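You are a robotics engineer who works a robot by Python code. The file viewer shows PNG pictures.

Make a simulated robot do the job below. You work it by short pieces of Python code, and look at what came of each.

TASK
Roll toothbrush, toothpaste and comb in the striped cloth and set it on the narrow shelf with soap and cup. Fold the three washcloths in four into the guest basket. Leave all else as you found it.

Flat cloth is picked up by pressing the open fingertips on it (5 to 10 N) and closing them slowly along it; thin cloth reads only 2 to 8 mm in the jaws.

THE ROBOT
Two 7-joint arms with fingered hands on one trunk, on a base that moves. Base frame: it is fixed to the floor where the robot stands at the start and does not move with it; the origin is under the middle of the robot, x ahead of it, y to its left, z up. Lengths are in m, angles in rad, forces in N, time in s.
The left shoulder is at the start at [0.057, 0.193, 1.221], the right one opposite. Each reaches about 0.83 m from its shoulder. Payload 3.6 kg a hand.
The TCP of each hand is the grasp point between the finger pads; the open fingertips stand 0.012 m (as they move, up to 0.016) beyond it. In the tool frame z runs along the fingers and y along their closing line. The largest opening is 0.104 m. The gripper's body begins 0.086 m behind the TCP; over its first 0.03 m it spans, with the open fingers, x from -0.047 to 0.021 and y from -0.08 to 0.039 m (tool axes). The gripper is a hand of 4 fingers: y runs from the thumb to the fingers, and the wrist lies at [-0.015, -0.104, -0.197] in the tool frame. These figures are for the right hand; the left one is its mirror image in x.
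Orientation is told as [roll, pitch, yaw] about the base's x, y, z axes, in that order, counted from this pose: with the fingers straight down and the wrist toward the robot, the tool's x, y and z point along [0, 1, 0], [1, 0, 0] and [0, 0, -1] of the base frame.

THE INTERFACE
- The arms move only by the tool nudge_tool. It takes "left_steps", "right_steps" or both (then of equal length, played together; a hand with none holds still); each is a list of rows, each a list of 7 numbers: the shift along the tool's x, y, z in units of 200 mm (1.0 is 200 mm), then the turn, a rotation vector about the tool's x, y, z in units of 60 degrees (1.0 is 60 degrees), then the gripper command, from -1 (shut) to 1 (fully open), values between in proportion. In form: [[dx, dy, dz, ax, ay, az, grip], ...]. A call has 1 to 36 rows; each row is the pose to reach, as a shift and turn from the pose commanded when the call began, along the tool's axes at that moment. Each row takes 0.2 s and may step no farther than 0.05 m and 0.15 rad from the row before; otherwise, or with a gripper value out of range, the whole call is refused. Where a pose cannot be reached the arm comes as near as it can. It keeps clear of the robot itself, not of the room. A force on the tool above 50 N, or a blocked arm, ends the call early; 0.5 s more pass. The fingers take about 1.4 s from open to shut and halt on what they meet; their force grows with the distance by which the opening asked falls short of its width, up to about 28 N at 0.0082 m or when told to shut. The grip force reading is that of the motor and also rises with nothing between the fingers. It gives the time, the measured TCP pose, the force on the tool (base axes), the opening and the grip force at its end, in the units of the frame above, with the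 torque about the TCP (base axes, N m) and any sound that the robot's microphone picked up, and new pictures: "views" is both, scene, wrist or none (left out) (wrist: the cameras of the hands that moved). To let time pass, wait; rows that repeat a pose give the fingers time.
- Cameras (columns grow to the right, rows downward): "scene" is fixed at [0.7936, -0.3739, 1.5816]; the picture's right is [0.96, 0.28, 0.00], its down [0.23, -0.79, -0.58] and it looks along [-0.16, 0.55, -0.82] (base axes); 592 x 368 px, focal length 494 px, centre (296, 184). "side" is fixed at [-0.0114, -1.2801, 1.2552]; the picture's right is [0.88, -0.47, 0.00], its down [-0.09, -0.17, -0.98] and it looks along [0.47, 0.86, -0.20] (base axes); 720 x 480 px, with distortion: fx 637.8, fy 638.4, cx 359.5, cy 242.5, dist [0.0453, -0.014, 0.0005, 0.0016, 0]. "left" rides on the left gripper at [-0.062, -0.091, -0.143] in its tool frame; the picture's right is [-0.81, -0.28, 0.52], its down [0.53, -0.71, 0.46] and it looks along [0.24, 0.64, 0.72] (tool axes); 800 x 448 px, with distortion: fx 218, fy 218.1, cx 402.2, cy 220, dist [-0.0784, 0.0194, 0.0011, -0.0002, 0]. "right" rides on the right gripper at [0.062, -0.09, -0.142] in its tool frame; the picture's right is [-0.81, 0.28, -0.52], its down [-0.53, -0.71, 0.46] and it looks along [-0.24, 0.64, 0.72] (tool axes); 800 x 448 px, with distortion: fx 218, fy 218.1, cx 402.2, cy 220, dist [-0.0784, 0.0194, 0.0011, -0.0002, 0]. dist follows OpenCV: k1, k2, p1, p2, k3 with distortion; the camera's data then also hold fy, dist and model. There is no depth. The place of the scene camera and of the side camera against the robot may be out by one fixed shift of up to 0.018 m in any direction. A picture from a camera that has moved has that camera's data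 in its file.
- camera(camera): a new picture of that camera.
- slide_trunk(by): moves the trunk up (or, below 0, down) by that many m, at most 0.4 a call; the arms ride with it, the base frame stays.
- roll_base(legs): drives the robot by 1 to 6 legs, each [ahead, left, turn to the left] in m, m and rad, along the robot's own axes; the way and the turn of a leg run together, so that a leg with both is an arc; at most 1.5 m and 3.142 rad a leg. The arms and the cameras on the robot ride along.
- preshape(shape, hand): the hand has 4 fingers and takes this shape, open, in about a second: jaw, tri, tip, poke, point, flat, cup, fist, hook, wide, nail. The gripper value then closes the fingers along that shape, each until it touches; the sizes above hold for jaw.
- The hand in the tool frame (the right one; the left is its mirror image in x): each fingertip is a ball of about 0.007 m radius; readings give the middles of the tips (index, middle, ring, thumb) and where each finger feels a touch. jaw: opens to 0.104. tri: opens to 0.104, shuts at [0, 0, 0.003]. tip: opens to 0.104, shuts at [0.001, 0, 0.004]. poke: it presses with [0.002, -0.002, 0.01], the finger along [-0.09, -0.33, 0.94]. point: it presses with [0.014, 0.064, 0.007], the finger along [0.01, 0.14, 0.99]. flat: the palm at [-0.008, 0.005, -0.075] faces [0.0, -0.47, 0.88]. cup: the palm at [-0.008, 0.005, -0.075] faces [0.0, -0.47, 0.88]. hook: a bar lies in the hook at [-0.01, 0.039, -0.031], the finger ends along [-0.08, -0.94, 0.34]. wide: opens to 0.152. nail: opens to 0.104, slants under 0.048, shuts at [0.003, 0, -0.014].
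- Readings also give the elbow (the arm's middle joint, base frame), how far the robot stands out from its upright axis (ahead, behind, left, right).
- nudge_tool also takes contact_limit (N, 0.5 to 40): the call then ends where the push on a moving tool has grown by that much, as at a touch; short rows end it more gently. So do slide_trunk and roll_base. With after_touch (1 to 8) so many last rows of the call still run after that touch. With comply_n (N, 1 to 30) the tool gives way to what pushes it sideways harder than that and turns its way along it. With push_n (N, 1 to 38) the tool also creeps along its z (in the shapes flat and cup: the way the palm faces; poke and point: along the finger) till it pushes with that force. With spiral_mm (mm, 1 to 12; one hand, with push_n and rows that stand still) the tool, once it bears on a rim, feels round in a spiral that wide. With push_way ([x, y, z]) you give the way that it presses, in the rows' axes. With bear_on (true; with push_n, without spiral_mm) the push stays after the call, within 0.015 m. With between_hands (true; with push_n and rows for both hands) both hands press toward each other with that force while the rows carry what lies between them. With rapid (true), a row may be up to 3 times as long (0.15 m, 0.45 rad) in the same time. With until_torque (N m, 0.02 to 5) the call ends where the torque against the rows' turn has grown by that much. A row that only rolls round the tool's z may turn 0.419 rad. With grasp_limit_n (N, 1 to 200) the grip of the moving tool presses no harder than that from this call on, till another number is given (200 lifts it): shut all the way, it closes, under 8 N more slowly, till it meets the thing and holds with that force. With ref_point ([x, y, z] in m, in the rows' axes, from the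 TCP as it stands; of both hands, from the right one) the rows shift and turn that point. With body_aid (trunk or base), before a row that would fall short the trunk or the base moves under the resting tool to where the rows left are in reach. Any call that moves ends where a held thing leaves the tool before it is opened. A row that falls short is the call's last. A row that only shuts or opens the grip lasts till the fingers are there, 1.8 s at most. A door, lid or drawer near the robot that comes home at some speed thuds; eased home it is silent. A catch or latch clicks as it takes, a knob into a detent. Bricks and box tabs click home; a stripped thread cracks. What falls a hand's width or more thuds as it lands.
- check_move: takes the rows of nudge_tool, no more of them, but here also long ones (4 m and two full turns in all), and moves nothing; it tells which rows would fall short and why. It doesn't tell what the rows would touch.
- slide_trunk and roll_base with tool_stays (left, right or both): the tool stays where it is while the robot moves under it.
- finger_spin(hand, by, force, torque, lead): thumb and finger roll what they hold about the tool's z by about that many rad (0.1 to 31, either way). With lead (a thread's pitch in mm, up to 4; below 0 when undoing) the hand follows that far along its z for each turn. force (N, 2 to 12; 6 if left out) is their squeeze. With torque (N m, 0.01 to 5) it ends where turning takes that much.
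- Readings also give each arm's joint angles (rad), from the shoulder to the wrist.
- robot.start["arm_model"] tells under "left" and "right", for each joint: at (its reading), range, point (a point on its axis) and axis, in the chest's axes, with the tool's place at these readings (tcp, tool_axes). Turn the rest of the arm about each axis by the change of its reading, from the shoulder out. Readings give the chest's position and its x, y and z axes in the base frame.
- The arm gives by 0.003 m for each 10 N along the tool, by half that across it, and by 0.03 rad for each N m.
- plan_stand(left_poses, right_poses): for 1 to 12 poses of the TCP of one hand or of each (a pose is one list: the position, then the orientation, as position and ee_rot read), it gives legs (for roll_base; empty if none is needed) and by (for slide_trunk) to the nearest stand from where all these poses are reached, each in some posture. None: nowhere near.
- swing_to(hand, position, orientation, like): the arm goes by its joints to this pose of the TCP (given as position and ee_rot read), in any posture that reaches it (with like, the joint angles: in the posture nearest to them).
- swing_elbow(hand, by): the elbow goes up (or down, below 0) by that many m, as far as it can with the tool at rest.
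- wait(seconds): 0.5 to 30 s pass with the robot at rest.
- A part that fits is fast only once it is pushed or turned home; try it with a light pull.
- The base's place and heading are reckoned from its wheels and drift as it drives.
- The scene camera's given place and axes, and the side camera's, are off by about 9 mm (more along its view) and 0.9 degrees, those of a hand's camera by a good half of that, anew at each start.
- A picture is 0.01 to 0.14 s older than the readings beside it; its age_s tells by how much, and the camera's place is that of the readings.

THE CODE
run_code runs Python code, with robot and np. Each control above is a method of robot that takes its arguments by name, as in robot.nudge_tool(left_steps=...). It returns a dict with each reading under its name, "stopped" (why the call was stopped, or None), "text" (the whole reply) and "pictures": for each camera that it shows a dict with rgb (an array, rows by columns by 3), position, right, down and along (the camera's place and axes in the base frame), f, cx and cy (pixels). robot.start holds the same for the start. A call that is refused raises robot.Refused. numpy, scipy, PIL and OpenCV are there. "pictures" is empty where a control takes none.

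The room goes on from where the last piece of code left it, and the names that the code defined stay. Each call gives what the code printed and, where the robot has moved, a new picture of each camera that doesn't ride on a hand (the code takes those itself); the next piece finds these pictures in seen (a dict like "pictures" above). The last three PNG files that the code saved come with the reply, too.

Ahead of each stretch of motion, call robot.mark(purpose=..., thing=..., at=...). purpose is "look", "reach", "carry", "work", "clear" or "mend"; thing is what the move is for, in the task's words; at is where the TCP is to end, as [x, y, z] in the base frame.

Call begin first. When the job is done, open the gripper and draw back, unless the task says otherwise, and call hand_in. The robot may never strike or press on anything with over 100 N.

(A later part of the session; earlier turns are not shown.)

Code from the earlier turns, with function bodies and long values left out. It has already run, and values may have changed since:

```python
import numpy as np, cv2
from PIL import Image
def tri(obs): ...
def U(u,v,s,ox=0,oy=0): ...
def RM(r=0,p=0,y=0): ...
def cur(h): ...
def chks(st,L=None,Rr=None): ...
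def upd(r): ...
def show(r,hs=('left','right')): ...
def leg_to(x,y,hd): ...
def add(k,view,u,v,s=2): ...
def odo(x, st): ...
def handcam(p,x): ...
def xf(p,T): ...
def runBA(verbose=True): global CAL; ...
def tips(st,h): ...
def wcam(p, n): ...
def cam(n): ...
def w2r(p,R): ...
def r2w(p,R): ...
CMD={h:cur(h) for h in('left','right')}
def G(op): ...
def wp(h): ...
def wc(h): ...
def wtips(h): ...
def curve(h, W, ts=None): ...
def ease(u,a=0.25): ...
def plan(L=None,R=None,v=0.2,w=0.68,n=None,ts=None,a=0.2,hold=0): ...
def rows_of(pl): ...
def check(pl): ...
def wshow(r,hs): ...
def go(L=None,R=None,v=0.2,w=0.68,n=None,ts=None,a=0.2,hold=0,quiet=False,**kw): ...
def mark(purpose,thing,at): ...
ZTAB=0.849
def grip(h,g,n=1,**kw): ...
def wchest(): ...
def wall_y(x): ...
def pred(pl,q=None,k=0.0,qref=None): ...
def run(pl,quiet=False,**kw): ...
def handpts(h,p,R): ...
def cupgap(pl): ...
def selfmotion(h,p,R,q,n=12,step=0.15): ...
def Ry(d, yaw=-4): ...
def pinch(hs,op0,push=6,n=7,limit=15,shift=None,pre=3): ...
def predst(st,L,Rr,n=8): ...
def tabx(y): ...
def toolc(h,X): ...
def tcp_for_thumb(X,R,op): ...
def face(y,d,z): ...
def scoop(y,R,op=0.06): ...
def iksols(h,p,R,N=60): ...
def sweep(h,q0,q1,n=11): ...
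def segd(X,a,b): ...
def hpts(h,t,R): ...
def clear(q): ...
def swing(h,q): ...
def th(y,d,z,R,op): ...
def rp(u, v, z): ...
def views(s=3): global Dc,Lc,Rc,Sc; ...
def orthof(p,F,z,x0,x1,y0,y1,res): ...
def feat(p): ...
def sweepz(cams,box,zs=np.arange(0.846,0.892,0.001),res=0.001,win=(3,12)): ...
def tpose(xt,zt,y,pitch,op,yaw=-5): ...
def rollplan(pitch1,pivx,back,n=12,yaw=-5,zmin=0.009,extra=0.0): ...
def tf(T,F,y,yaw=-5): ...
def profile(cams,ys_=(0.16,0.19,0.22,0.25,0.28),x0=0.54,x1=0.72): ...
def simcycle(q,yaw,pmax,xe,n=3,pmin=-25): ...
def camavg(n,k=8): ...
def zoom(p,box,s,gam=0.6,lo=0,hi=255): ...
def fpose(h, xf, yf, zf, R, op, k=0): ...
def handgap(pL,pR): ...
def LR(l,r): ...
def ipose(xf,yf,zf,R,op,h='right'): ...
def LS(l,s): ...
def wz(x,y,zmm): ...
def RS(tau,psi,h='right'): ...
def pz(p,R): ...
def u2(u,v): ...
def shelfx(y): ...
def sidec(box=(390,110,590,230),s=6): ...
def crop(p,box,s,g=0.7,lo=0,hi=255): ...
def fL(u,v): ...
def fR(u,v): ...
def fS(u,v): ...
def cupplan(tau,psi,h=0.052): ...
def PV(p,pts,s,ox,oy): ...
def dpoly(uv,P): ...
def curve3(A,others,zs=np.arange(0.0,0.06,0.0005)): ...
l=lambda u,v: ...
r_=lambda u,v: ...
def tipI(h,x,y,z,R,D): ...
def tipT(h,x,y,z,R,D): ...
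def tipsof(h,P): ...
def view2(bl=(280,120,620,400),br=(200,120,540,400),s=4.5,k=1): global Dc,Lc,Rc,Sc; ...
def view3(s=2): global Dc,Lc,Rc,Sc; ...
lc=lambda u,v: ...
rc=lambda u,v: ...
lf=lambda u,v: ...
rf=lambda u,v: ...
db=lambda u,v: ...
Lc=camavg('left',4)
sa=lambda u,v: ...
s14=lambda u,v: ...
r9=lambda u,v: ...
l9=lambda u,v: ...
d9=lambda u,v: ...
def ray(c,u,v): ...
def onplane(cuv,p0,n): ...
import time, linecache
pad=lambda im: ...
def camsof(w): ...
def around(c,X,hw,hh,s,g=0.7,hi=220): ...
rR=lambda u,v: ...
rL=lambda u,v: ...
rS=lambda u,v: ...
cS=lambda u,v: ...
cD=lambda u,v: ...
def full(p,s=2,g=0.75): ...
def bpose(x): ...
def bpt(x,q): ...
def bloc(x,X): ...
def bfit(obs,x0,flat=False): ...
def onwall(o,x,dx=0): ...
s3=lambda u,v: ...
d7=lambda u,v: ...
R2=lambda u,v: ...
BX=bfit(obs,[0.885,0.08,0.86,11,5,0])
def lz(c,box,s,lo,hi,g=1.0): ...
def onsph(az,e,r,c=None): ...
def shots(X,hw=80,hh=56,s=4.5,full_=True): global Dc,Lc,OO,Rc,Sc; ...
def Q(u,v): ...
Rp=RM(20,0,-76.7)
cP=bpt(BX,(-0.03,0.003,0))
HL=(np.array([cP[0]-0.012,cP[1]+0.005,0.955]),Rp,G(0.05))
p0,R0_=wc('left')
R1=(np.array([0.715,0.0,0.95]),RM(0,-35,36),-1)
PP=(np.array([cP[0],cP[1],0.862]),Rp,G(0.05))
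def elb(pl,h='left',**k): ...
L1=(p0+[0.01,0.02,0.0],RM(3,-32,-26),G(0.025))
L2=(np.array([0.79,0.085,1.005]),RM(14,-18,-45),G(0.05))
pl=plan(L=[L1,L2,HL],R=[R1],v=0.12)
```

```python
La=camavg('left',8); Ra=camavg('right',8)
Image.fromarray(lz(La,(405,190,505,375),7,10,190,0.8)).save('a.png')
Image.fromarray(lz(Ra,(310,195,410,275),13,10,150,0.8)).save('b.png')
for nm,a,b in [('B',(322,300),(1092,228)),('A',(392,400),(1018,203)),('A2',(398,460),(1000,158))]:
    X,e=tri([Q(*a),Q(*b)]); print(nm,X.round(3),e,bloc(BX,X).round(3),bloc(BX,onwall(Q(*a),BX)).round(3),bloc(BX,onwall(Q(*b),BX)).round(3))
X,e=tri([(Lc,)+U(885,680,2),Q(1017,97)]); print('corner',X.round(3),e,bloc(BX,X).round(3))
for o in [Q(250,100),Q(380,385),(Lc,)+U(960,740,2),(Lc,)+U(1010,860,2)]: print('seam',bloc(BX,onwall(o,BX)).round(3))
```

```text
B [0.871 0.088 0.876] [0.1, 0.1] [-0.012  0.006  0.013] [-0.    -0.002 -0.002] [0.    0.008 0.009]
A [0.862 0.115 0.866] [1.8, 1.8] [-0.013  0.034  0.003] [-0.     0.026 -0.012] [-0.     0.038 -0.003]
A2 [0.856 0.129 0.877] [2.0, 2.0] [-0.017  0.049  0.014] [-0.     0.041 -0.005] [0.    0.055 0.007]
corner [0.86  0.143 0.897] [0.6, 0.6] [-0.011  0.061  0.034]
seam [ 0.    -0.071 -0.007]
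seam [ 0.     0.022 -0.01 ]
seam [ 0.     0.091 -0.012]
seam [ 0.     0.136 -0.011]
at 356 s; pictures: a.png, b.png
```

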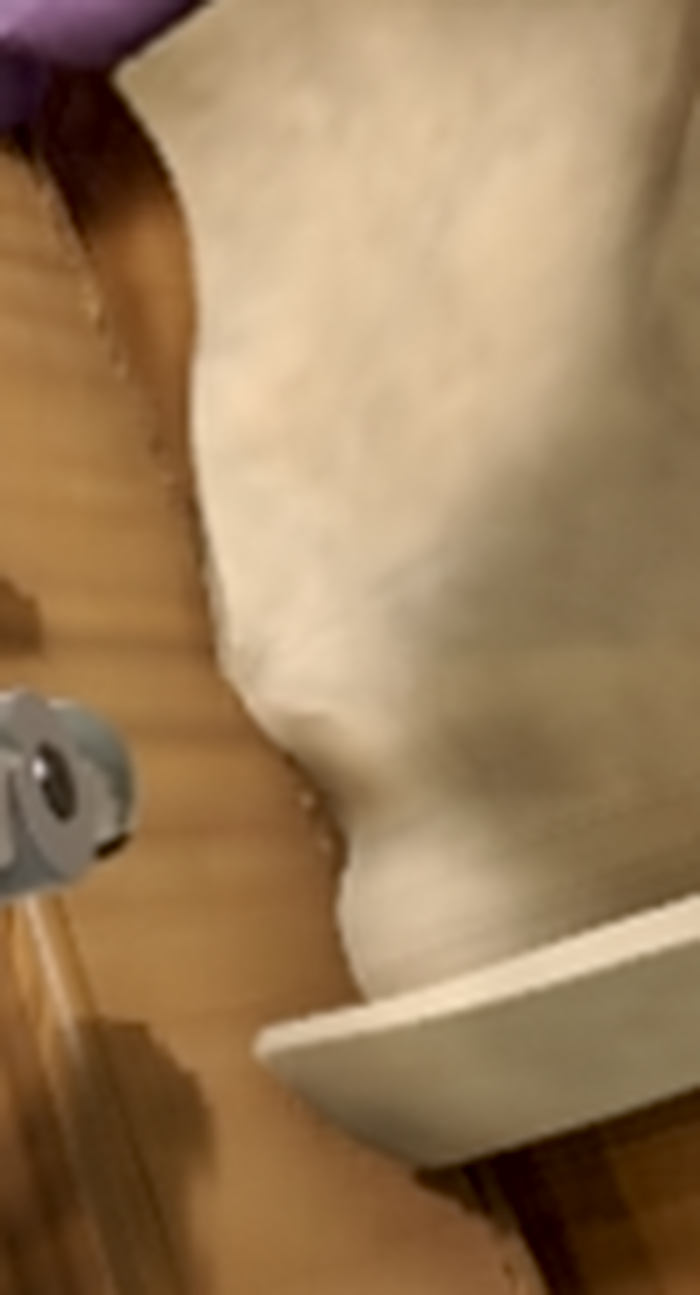

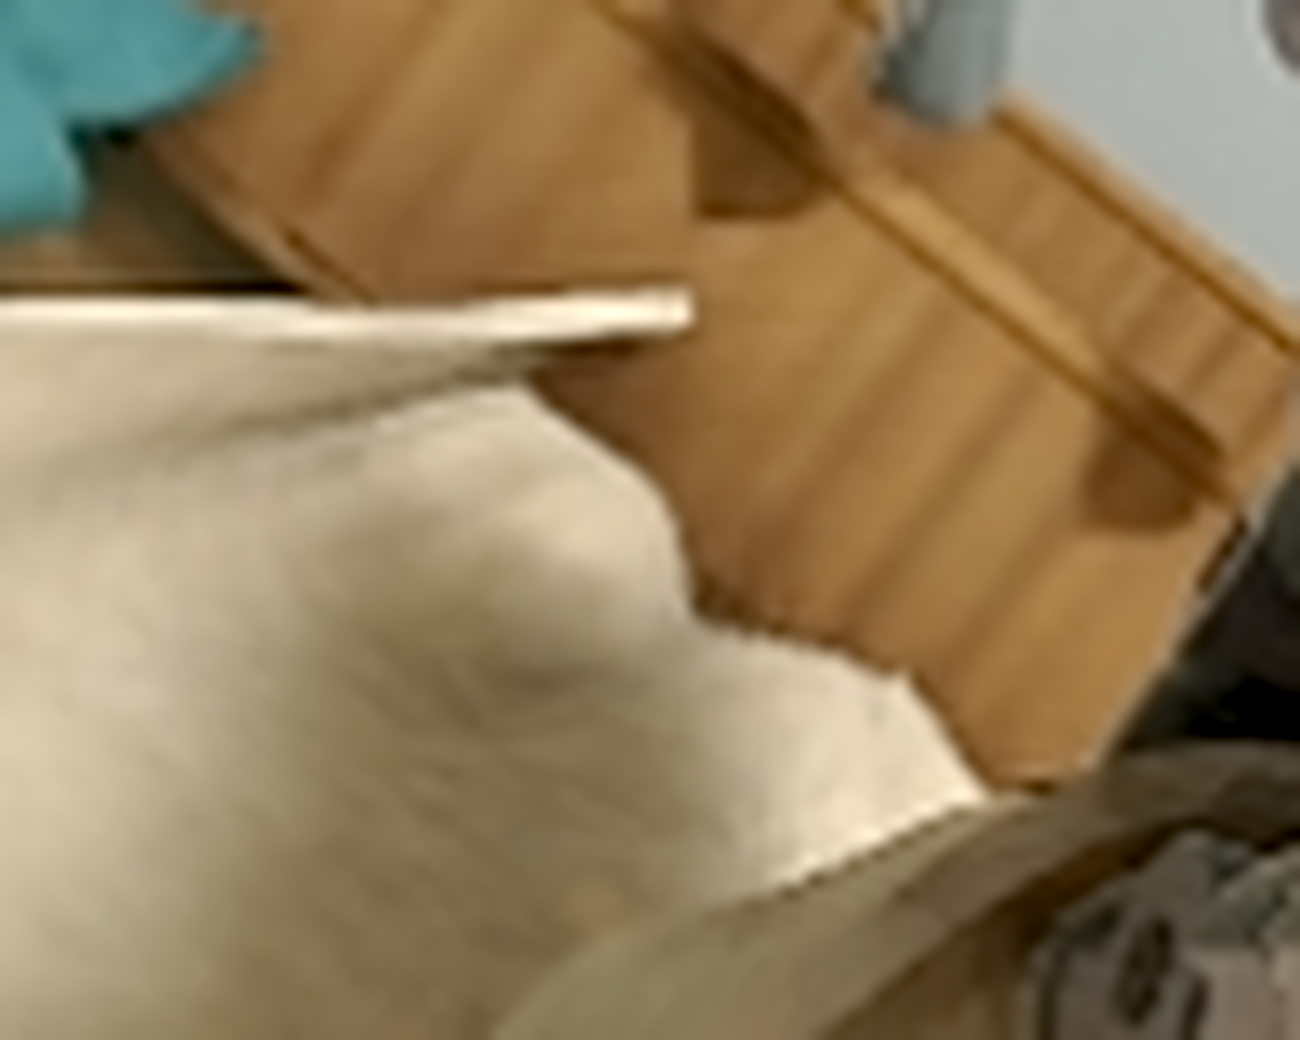

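```python
BX=BX.copy(); BX[:3]=bpt(BX,(-0.011,0,0))
def wl(out,lat,z):
    p=bpt(BX,(-out,lat,0)); return np.array([p[0],p[1],z])
Rp=RM(27,0,-76.7)
def atc(c,R): return c-R@np.array([0,0,0.0035])
c0=wl(0.023,0.006,ZTAB+0.007+0.005)
P1=(atc(c0+[-0.004,0,0.04],Rp),Rp,G(0.046)); P2=(atc(c0+[0,0,0.002],Rp),Rp,G(0.046))
pl=plan(L=[P1,P2],v=0.08); pred(pl)
mark('mend','cream washcloth caught in the basket wall',P2[0])
r=run(pl); print(wtips('left'))
shots([0.86,0.08,0.87],full_=False)
```

```text
left end q [ 1.14  0.28 -0.53  1.23  0.93 -1.09 -1.23] err 0.0001 elbow end [0.472 0.244 1.013] min wall gap elbow 0.066 wrist 0.131 min elbow z 1.013
t 358.4 stopped: None
  l [0.8462 0.0826 0.8669] rpy [ 26.8   0.  -76.9] F [0.1, -0.6, 1.0] op 0.0455 gf 0.1 elb [0.473 0.245 1.014] q [ 1.15  0.28 -0.53  1.22  0.93 -1.09 -1.23]
  | left joints allow a turn about the tool's z of: [1.047, -1.396]
[[0.85448337 0.0538209  0.86350614]
 [0.83124756 0.08362319 0.91251258]
 [0.84168223 0.08985541 0.92753313]
 [0.84113438 0.11262582 0.86502786]]
at 358 s; pictures: scene, side, c.png
```

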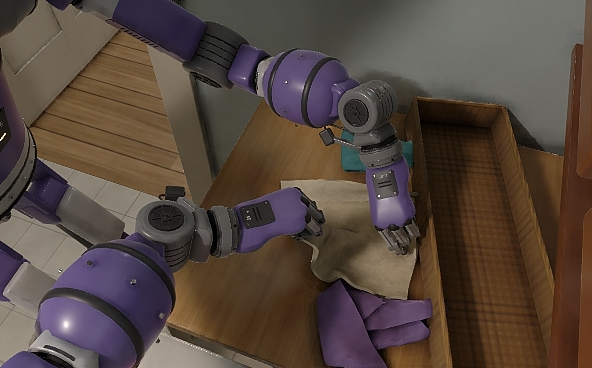

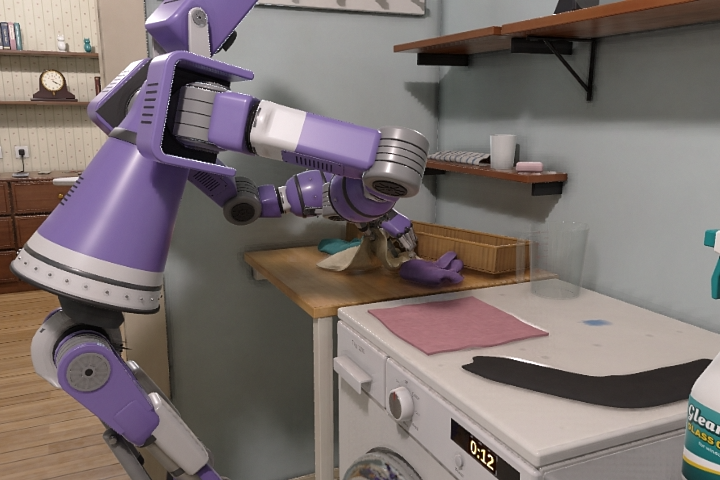

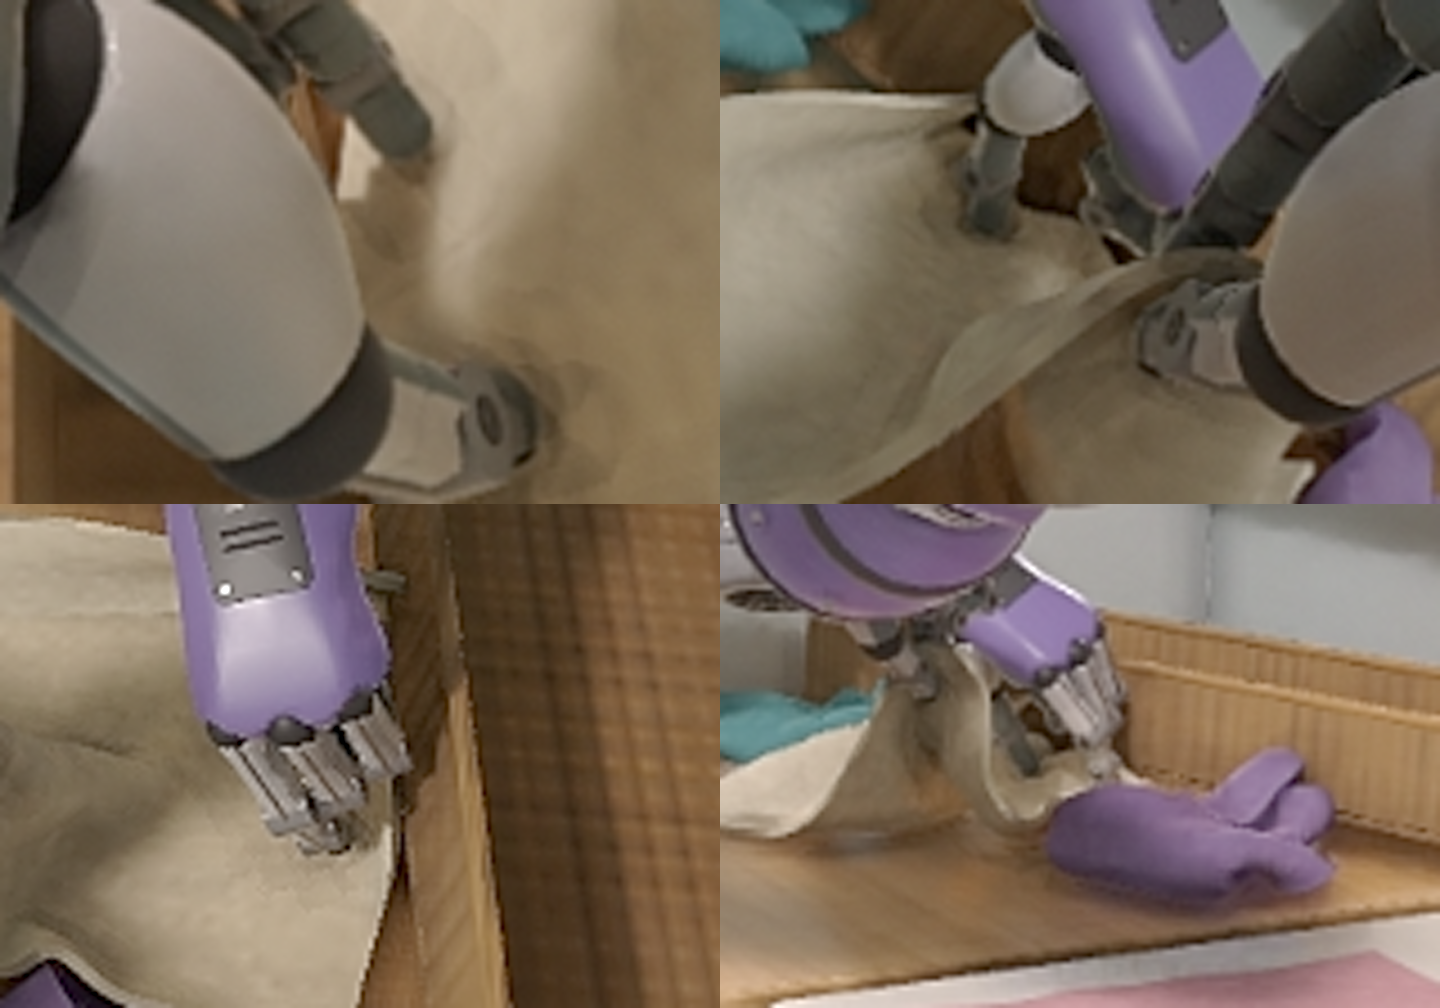

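```python
def pinchd(h,op0,push=6,n=7,limit=12,shift=(0,0,0),pre=3):
    p,R=wc(h); sh=np.array(shift,float)
    pl={h:[(p,R,G(op0))]*pre+[(p+sh*s,R,G(op0*(1-s))) for s in np.arange(1,n+1)/n]+[(p+sh,R,-1)]*2}
    return run(pl,push_n=push,grasp_limit_n=limit,push_way=[float(x) for x in R.T@[0,0,-1.]])
r=pinchd('left',0.046,push=6,limit=14); print(wtips('left'),CMD['left'][0],cur('left')[0])
shots([0.86,0.08,0.87],full_=False)
```

```text
t 362.0 stopped: None
  l [0.848  0.081  0.8633] rpy [ 27.1  -0.2 -76.8] F [0.1, 0.6, 6.8] op 0.009 gf 14.2 elb [0.471 0.241 1.013] q [ 1.14  0.28 -0.53  1.21  0.93 -1.08 -1.24]
  | left_mean force: [-0.3, 0.22, 5.16]
  | right_mean force: [-0.01, -0.13, 0.06]
  | left joints allow a turn about the tool's z of: [1.047, -1.396]
[[0.84802136 0.07382534 0.85937065]
 [0.82962546 0.0804854  0.91924898]
 [0.84004858 0.0836863  0.9324525 ]
 [0.84767438 0.09090293 0.86158997]] [0.84800028 0.07696899 0.86207464] [0.8469 0.0748 0.8633]
at 362 s; pictures: scene, side, c.png
```

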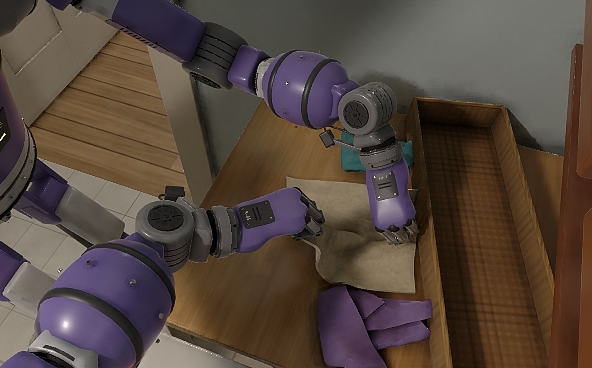

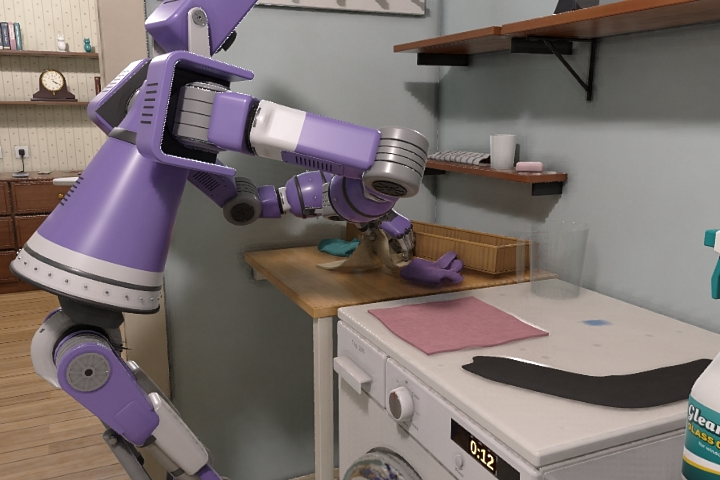

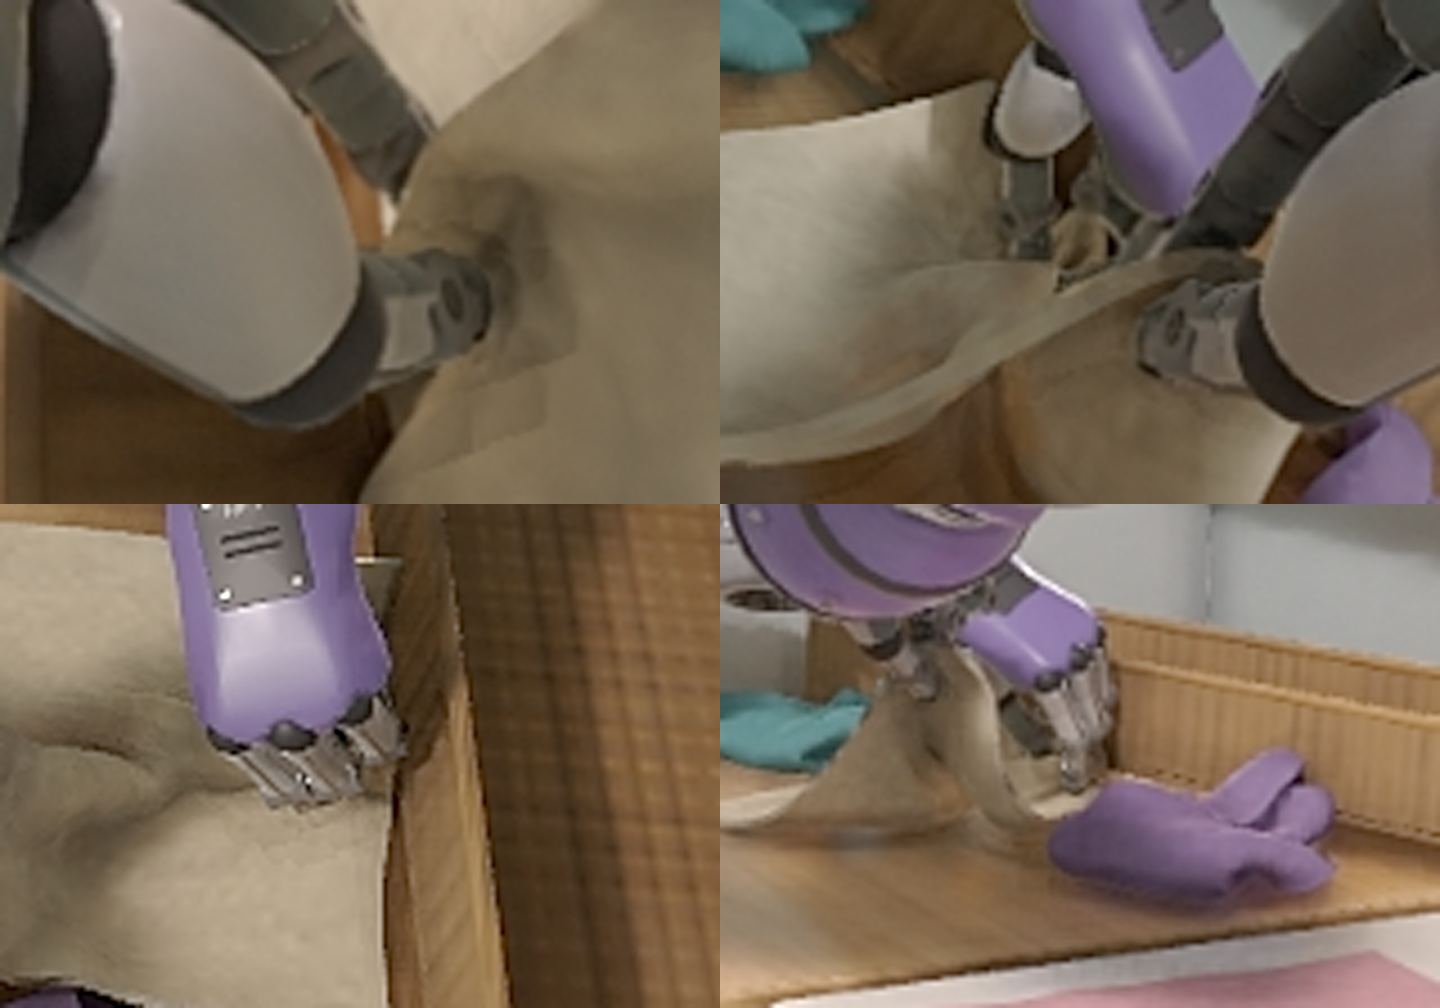

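```python
nW=bpose(BX)[1][:,0].copy(); nW[2]=0; nW/=np.linalg.norm(nW); UP=np.array([0,0,1.])
pP,RP=wc('left'); pP=wp('left')[0]
pl=plan(L=[(pP-0.008*nW+0.008*UP,RP,-1),(pP-0.012*nW+0.02*UP,RP,-1),(pP-0.007*nW+0.036*UP,RP,-1)],v=0.035)
print(len(pl['left'])); r=run(pl); time.sleep(0.5)
shots([0.86,0.08,0.88])
```

```text
8
t 364.1 stopped: None
  l [0.8401 0.0771 0.8976] rpy [ 26.9   0.1 -76.6] F [0.0, 1.1, -2.1] op 0.0075 gf 13.7 elb [0.474 0.25  1.015] q [ 1.16  0.3  -0.53  1.33  0.92 -1.16 -1.14]
  | left joints allow a turn about the tool's z of: [1.396, -1.571]
at 364 s; pictures: scene, side, c.png, a.png, b.png
```

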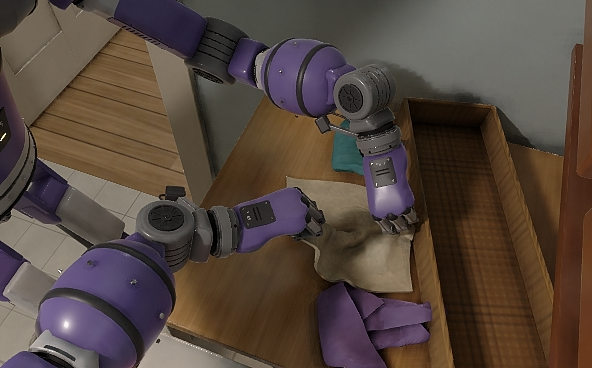

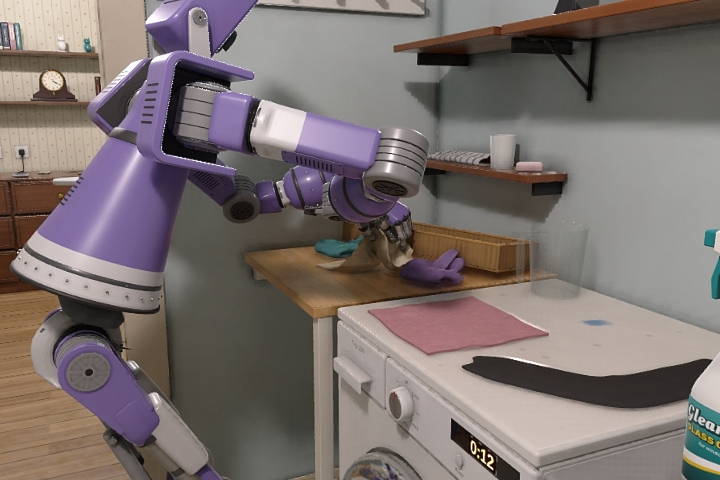

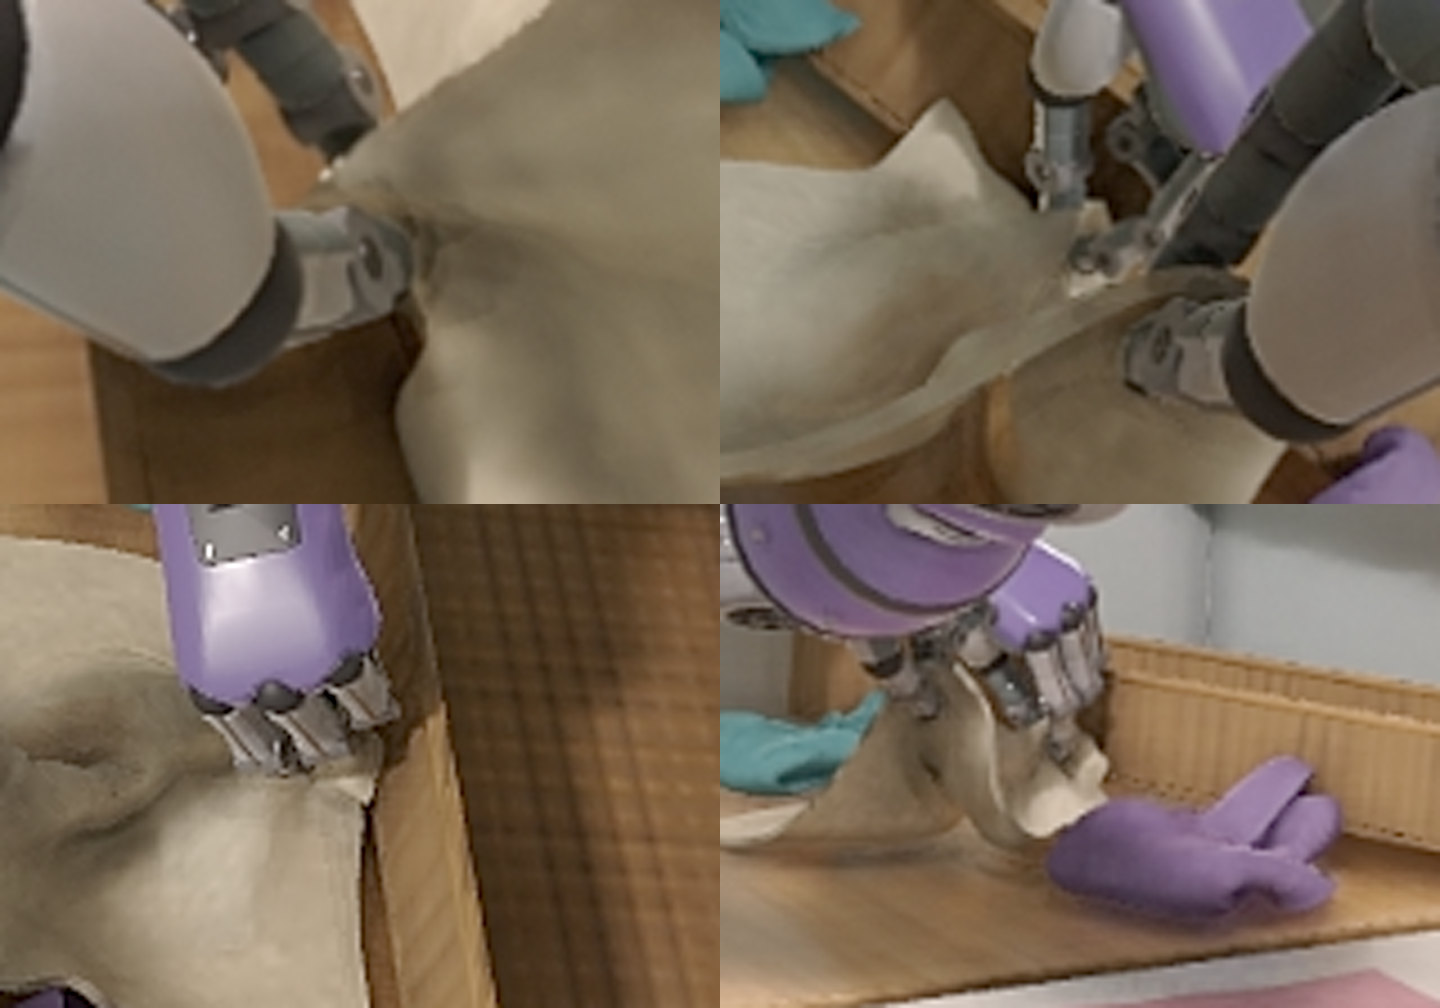

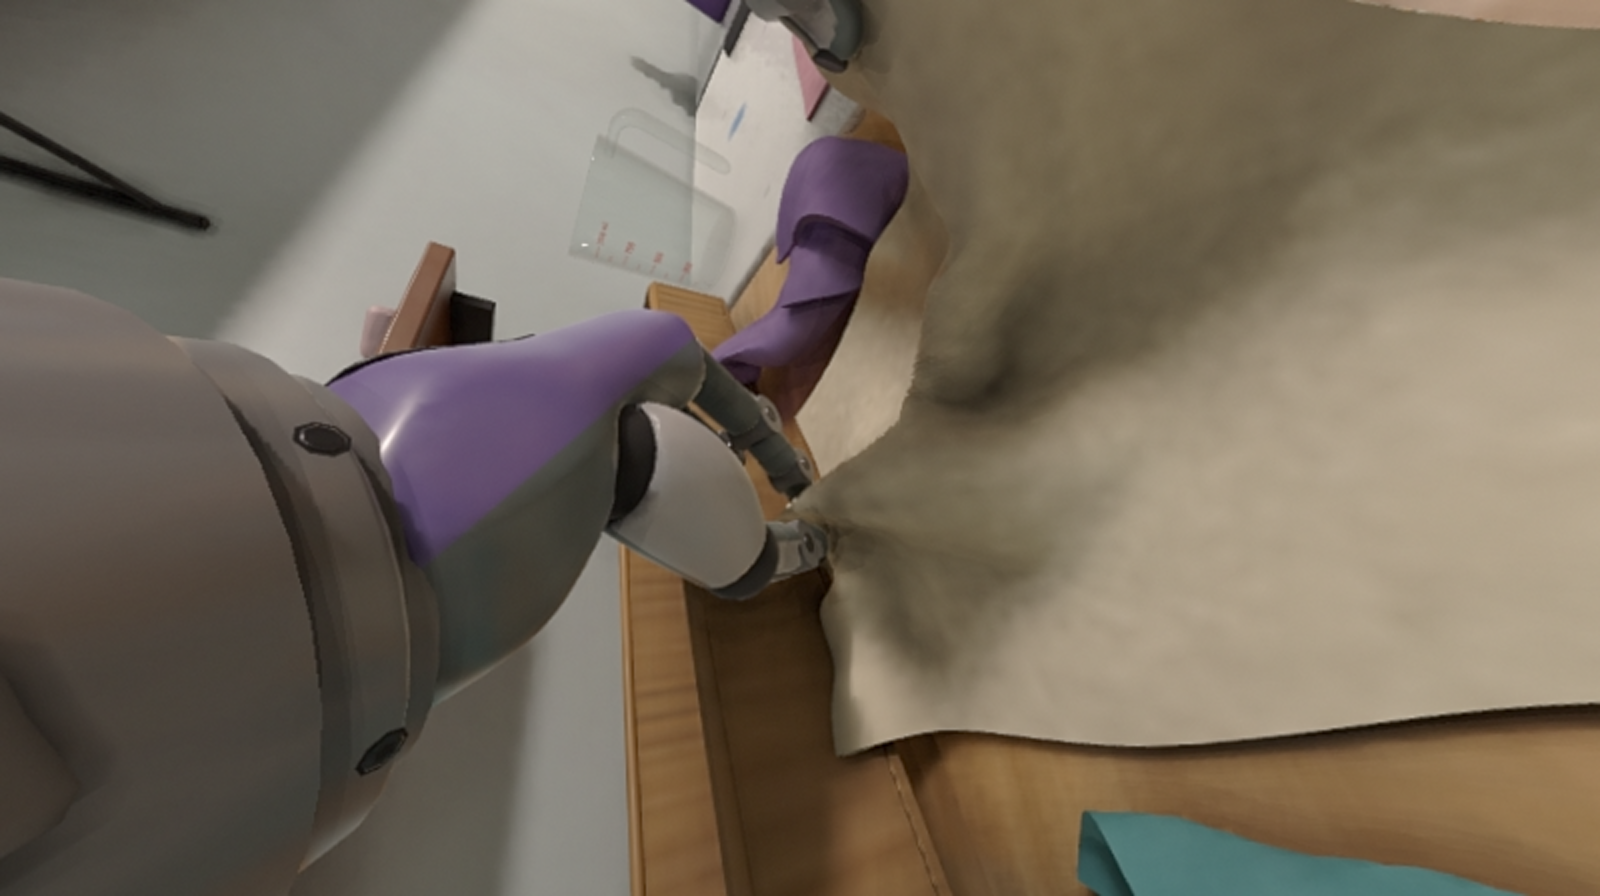

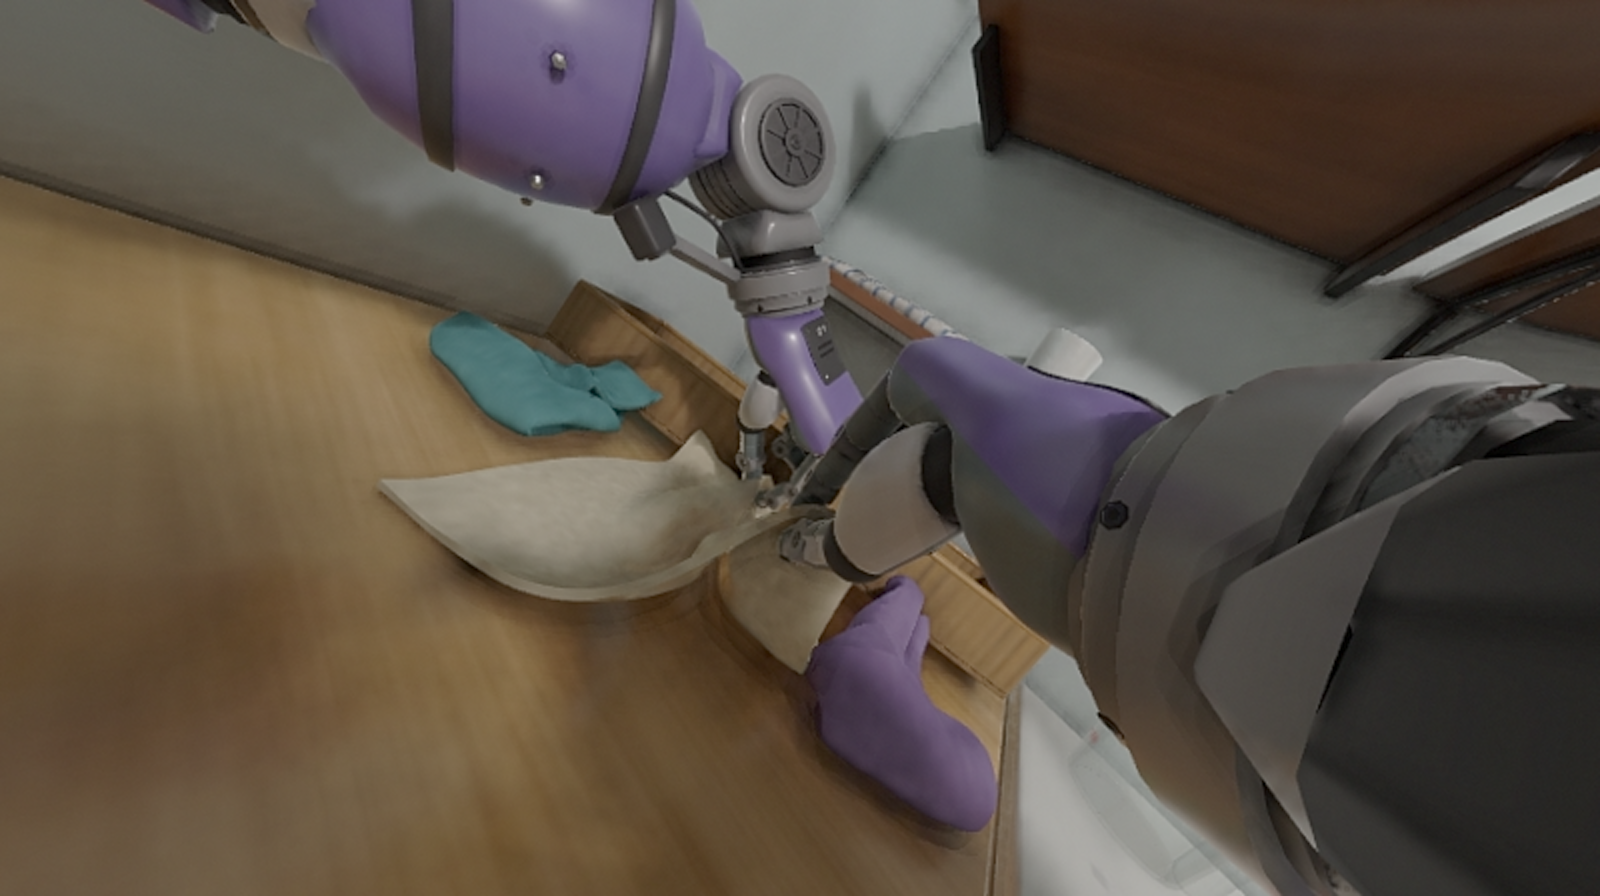

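```python
p1,R1_=wc('left'); lW=np.cross(UP,nW)
A1=(p1-0.016*UP+0.004*nW,R1_,-1); A2=(p1-0.02*UP+0.005*nW,R1_,G(0.028)); A3=(p1+0.02*UP-0.008*nW+0.015*lW,R1_,G(0.04))
HC=(p1+0.055*UP-0.02*nW+0.075*lW,RM(25,-8,-72),G(0.045))
pa=plan(L=[A1],n=3); 
pb=plan(L=[A1,A2,A3,HC],v=0.08)
pl={'left':pb['left']}; print(len(pl['left'])); 
for x in pl['left']: print(x[0].round(3),round(x[2],2))
pred(pl)
```

```text
15
[0.842 0.08  0.897] -1.0
[0.843 0.08  0.891] -1.0
[0.845 0.08  0.884] -1.0
[0.846 0.08  0.881] -0.77
[0.846 0.081 0.879] -0.45
[0.843 0.082 0.887] -0.35
[0.838 0.086 0.9  ] -0.29
[0.832 0.09  0.915] -0.25
[0.827 0.095 0.924] -0.21
[0.822 0.103 0.932] -0.19
[0.817 0.113 0.94 ] -0.16
[0.812 0.126 0.946] -0.15
[0.808 0.138 0.951] -0.14
[0.805 0.145 0.954] -0.13
[0.804 0.148 0.954] -0.13
left end q [ 1.05  0.49 -0.34  1.58  1.09 -1.25 -1.06] err 0.0002 elbow end [0.436 0.307 1.015] min wall gap elbow 0.016 wrist 0.060 min elbow z 1.015
at 364 s; pictures: none, as the robot has not moved
```

```python
HC=(p1+0.05*UP-0.015*nW+0.07*lW,RM(24,-14,-60),G(0.045))
pl=plan(L=[A1,A2,A3,HC],v=0.08); o=pred(pl)
mark('mend','cream washcloth caught in the basket wall',HC[0])
r=run(pl); time.sleep(1); shots([0.85,0.12,0.87])
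```

```text
left end q [ 0.96  0.45 -0.3   1.66  0.94 -1.13 -0.85] err 0.0002 elbow end [0.419 0.297 0.994] min wall gap elbow 0.027 wrist 0.073 min elbow z 0.994
t 368.1 stopped: None
  l [0.8089 0.1436 0.9472] rpy [ 24.1 -14.2 -60.2] F [0.0, -0.5, 0.2] op 0.0445 gf 0.1 elb [0.416 0.3   0.995] q [ 0.95  0.46 -0.3   1.66  0.94 -1.11 -0.85]
  | left joints allow a turn about the tool's z of: [2.793, -1.571]
at 368 s; pictures: scene, side, c.png, a.png, b.png
```

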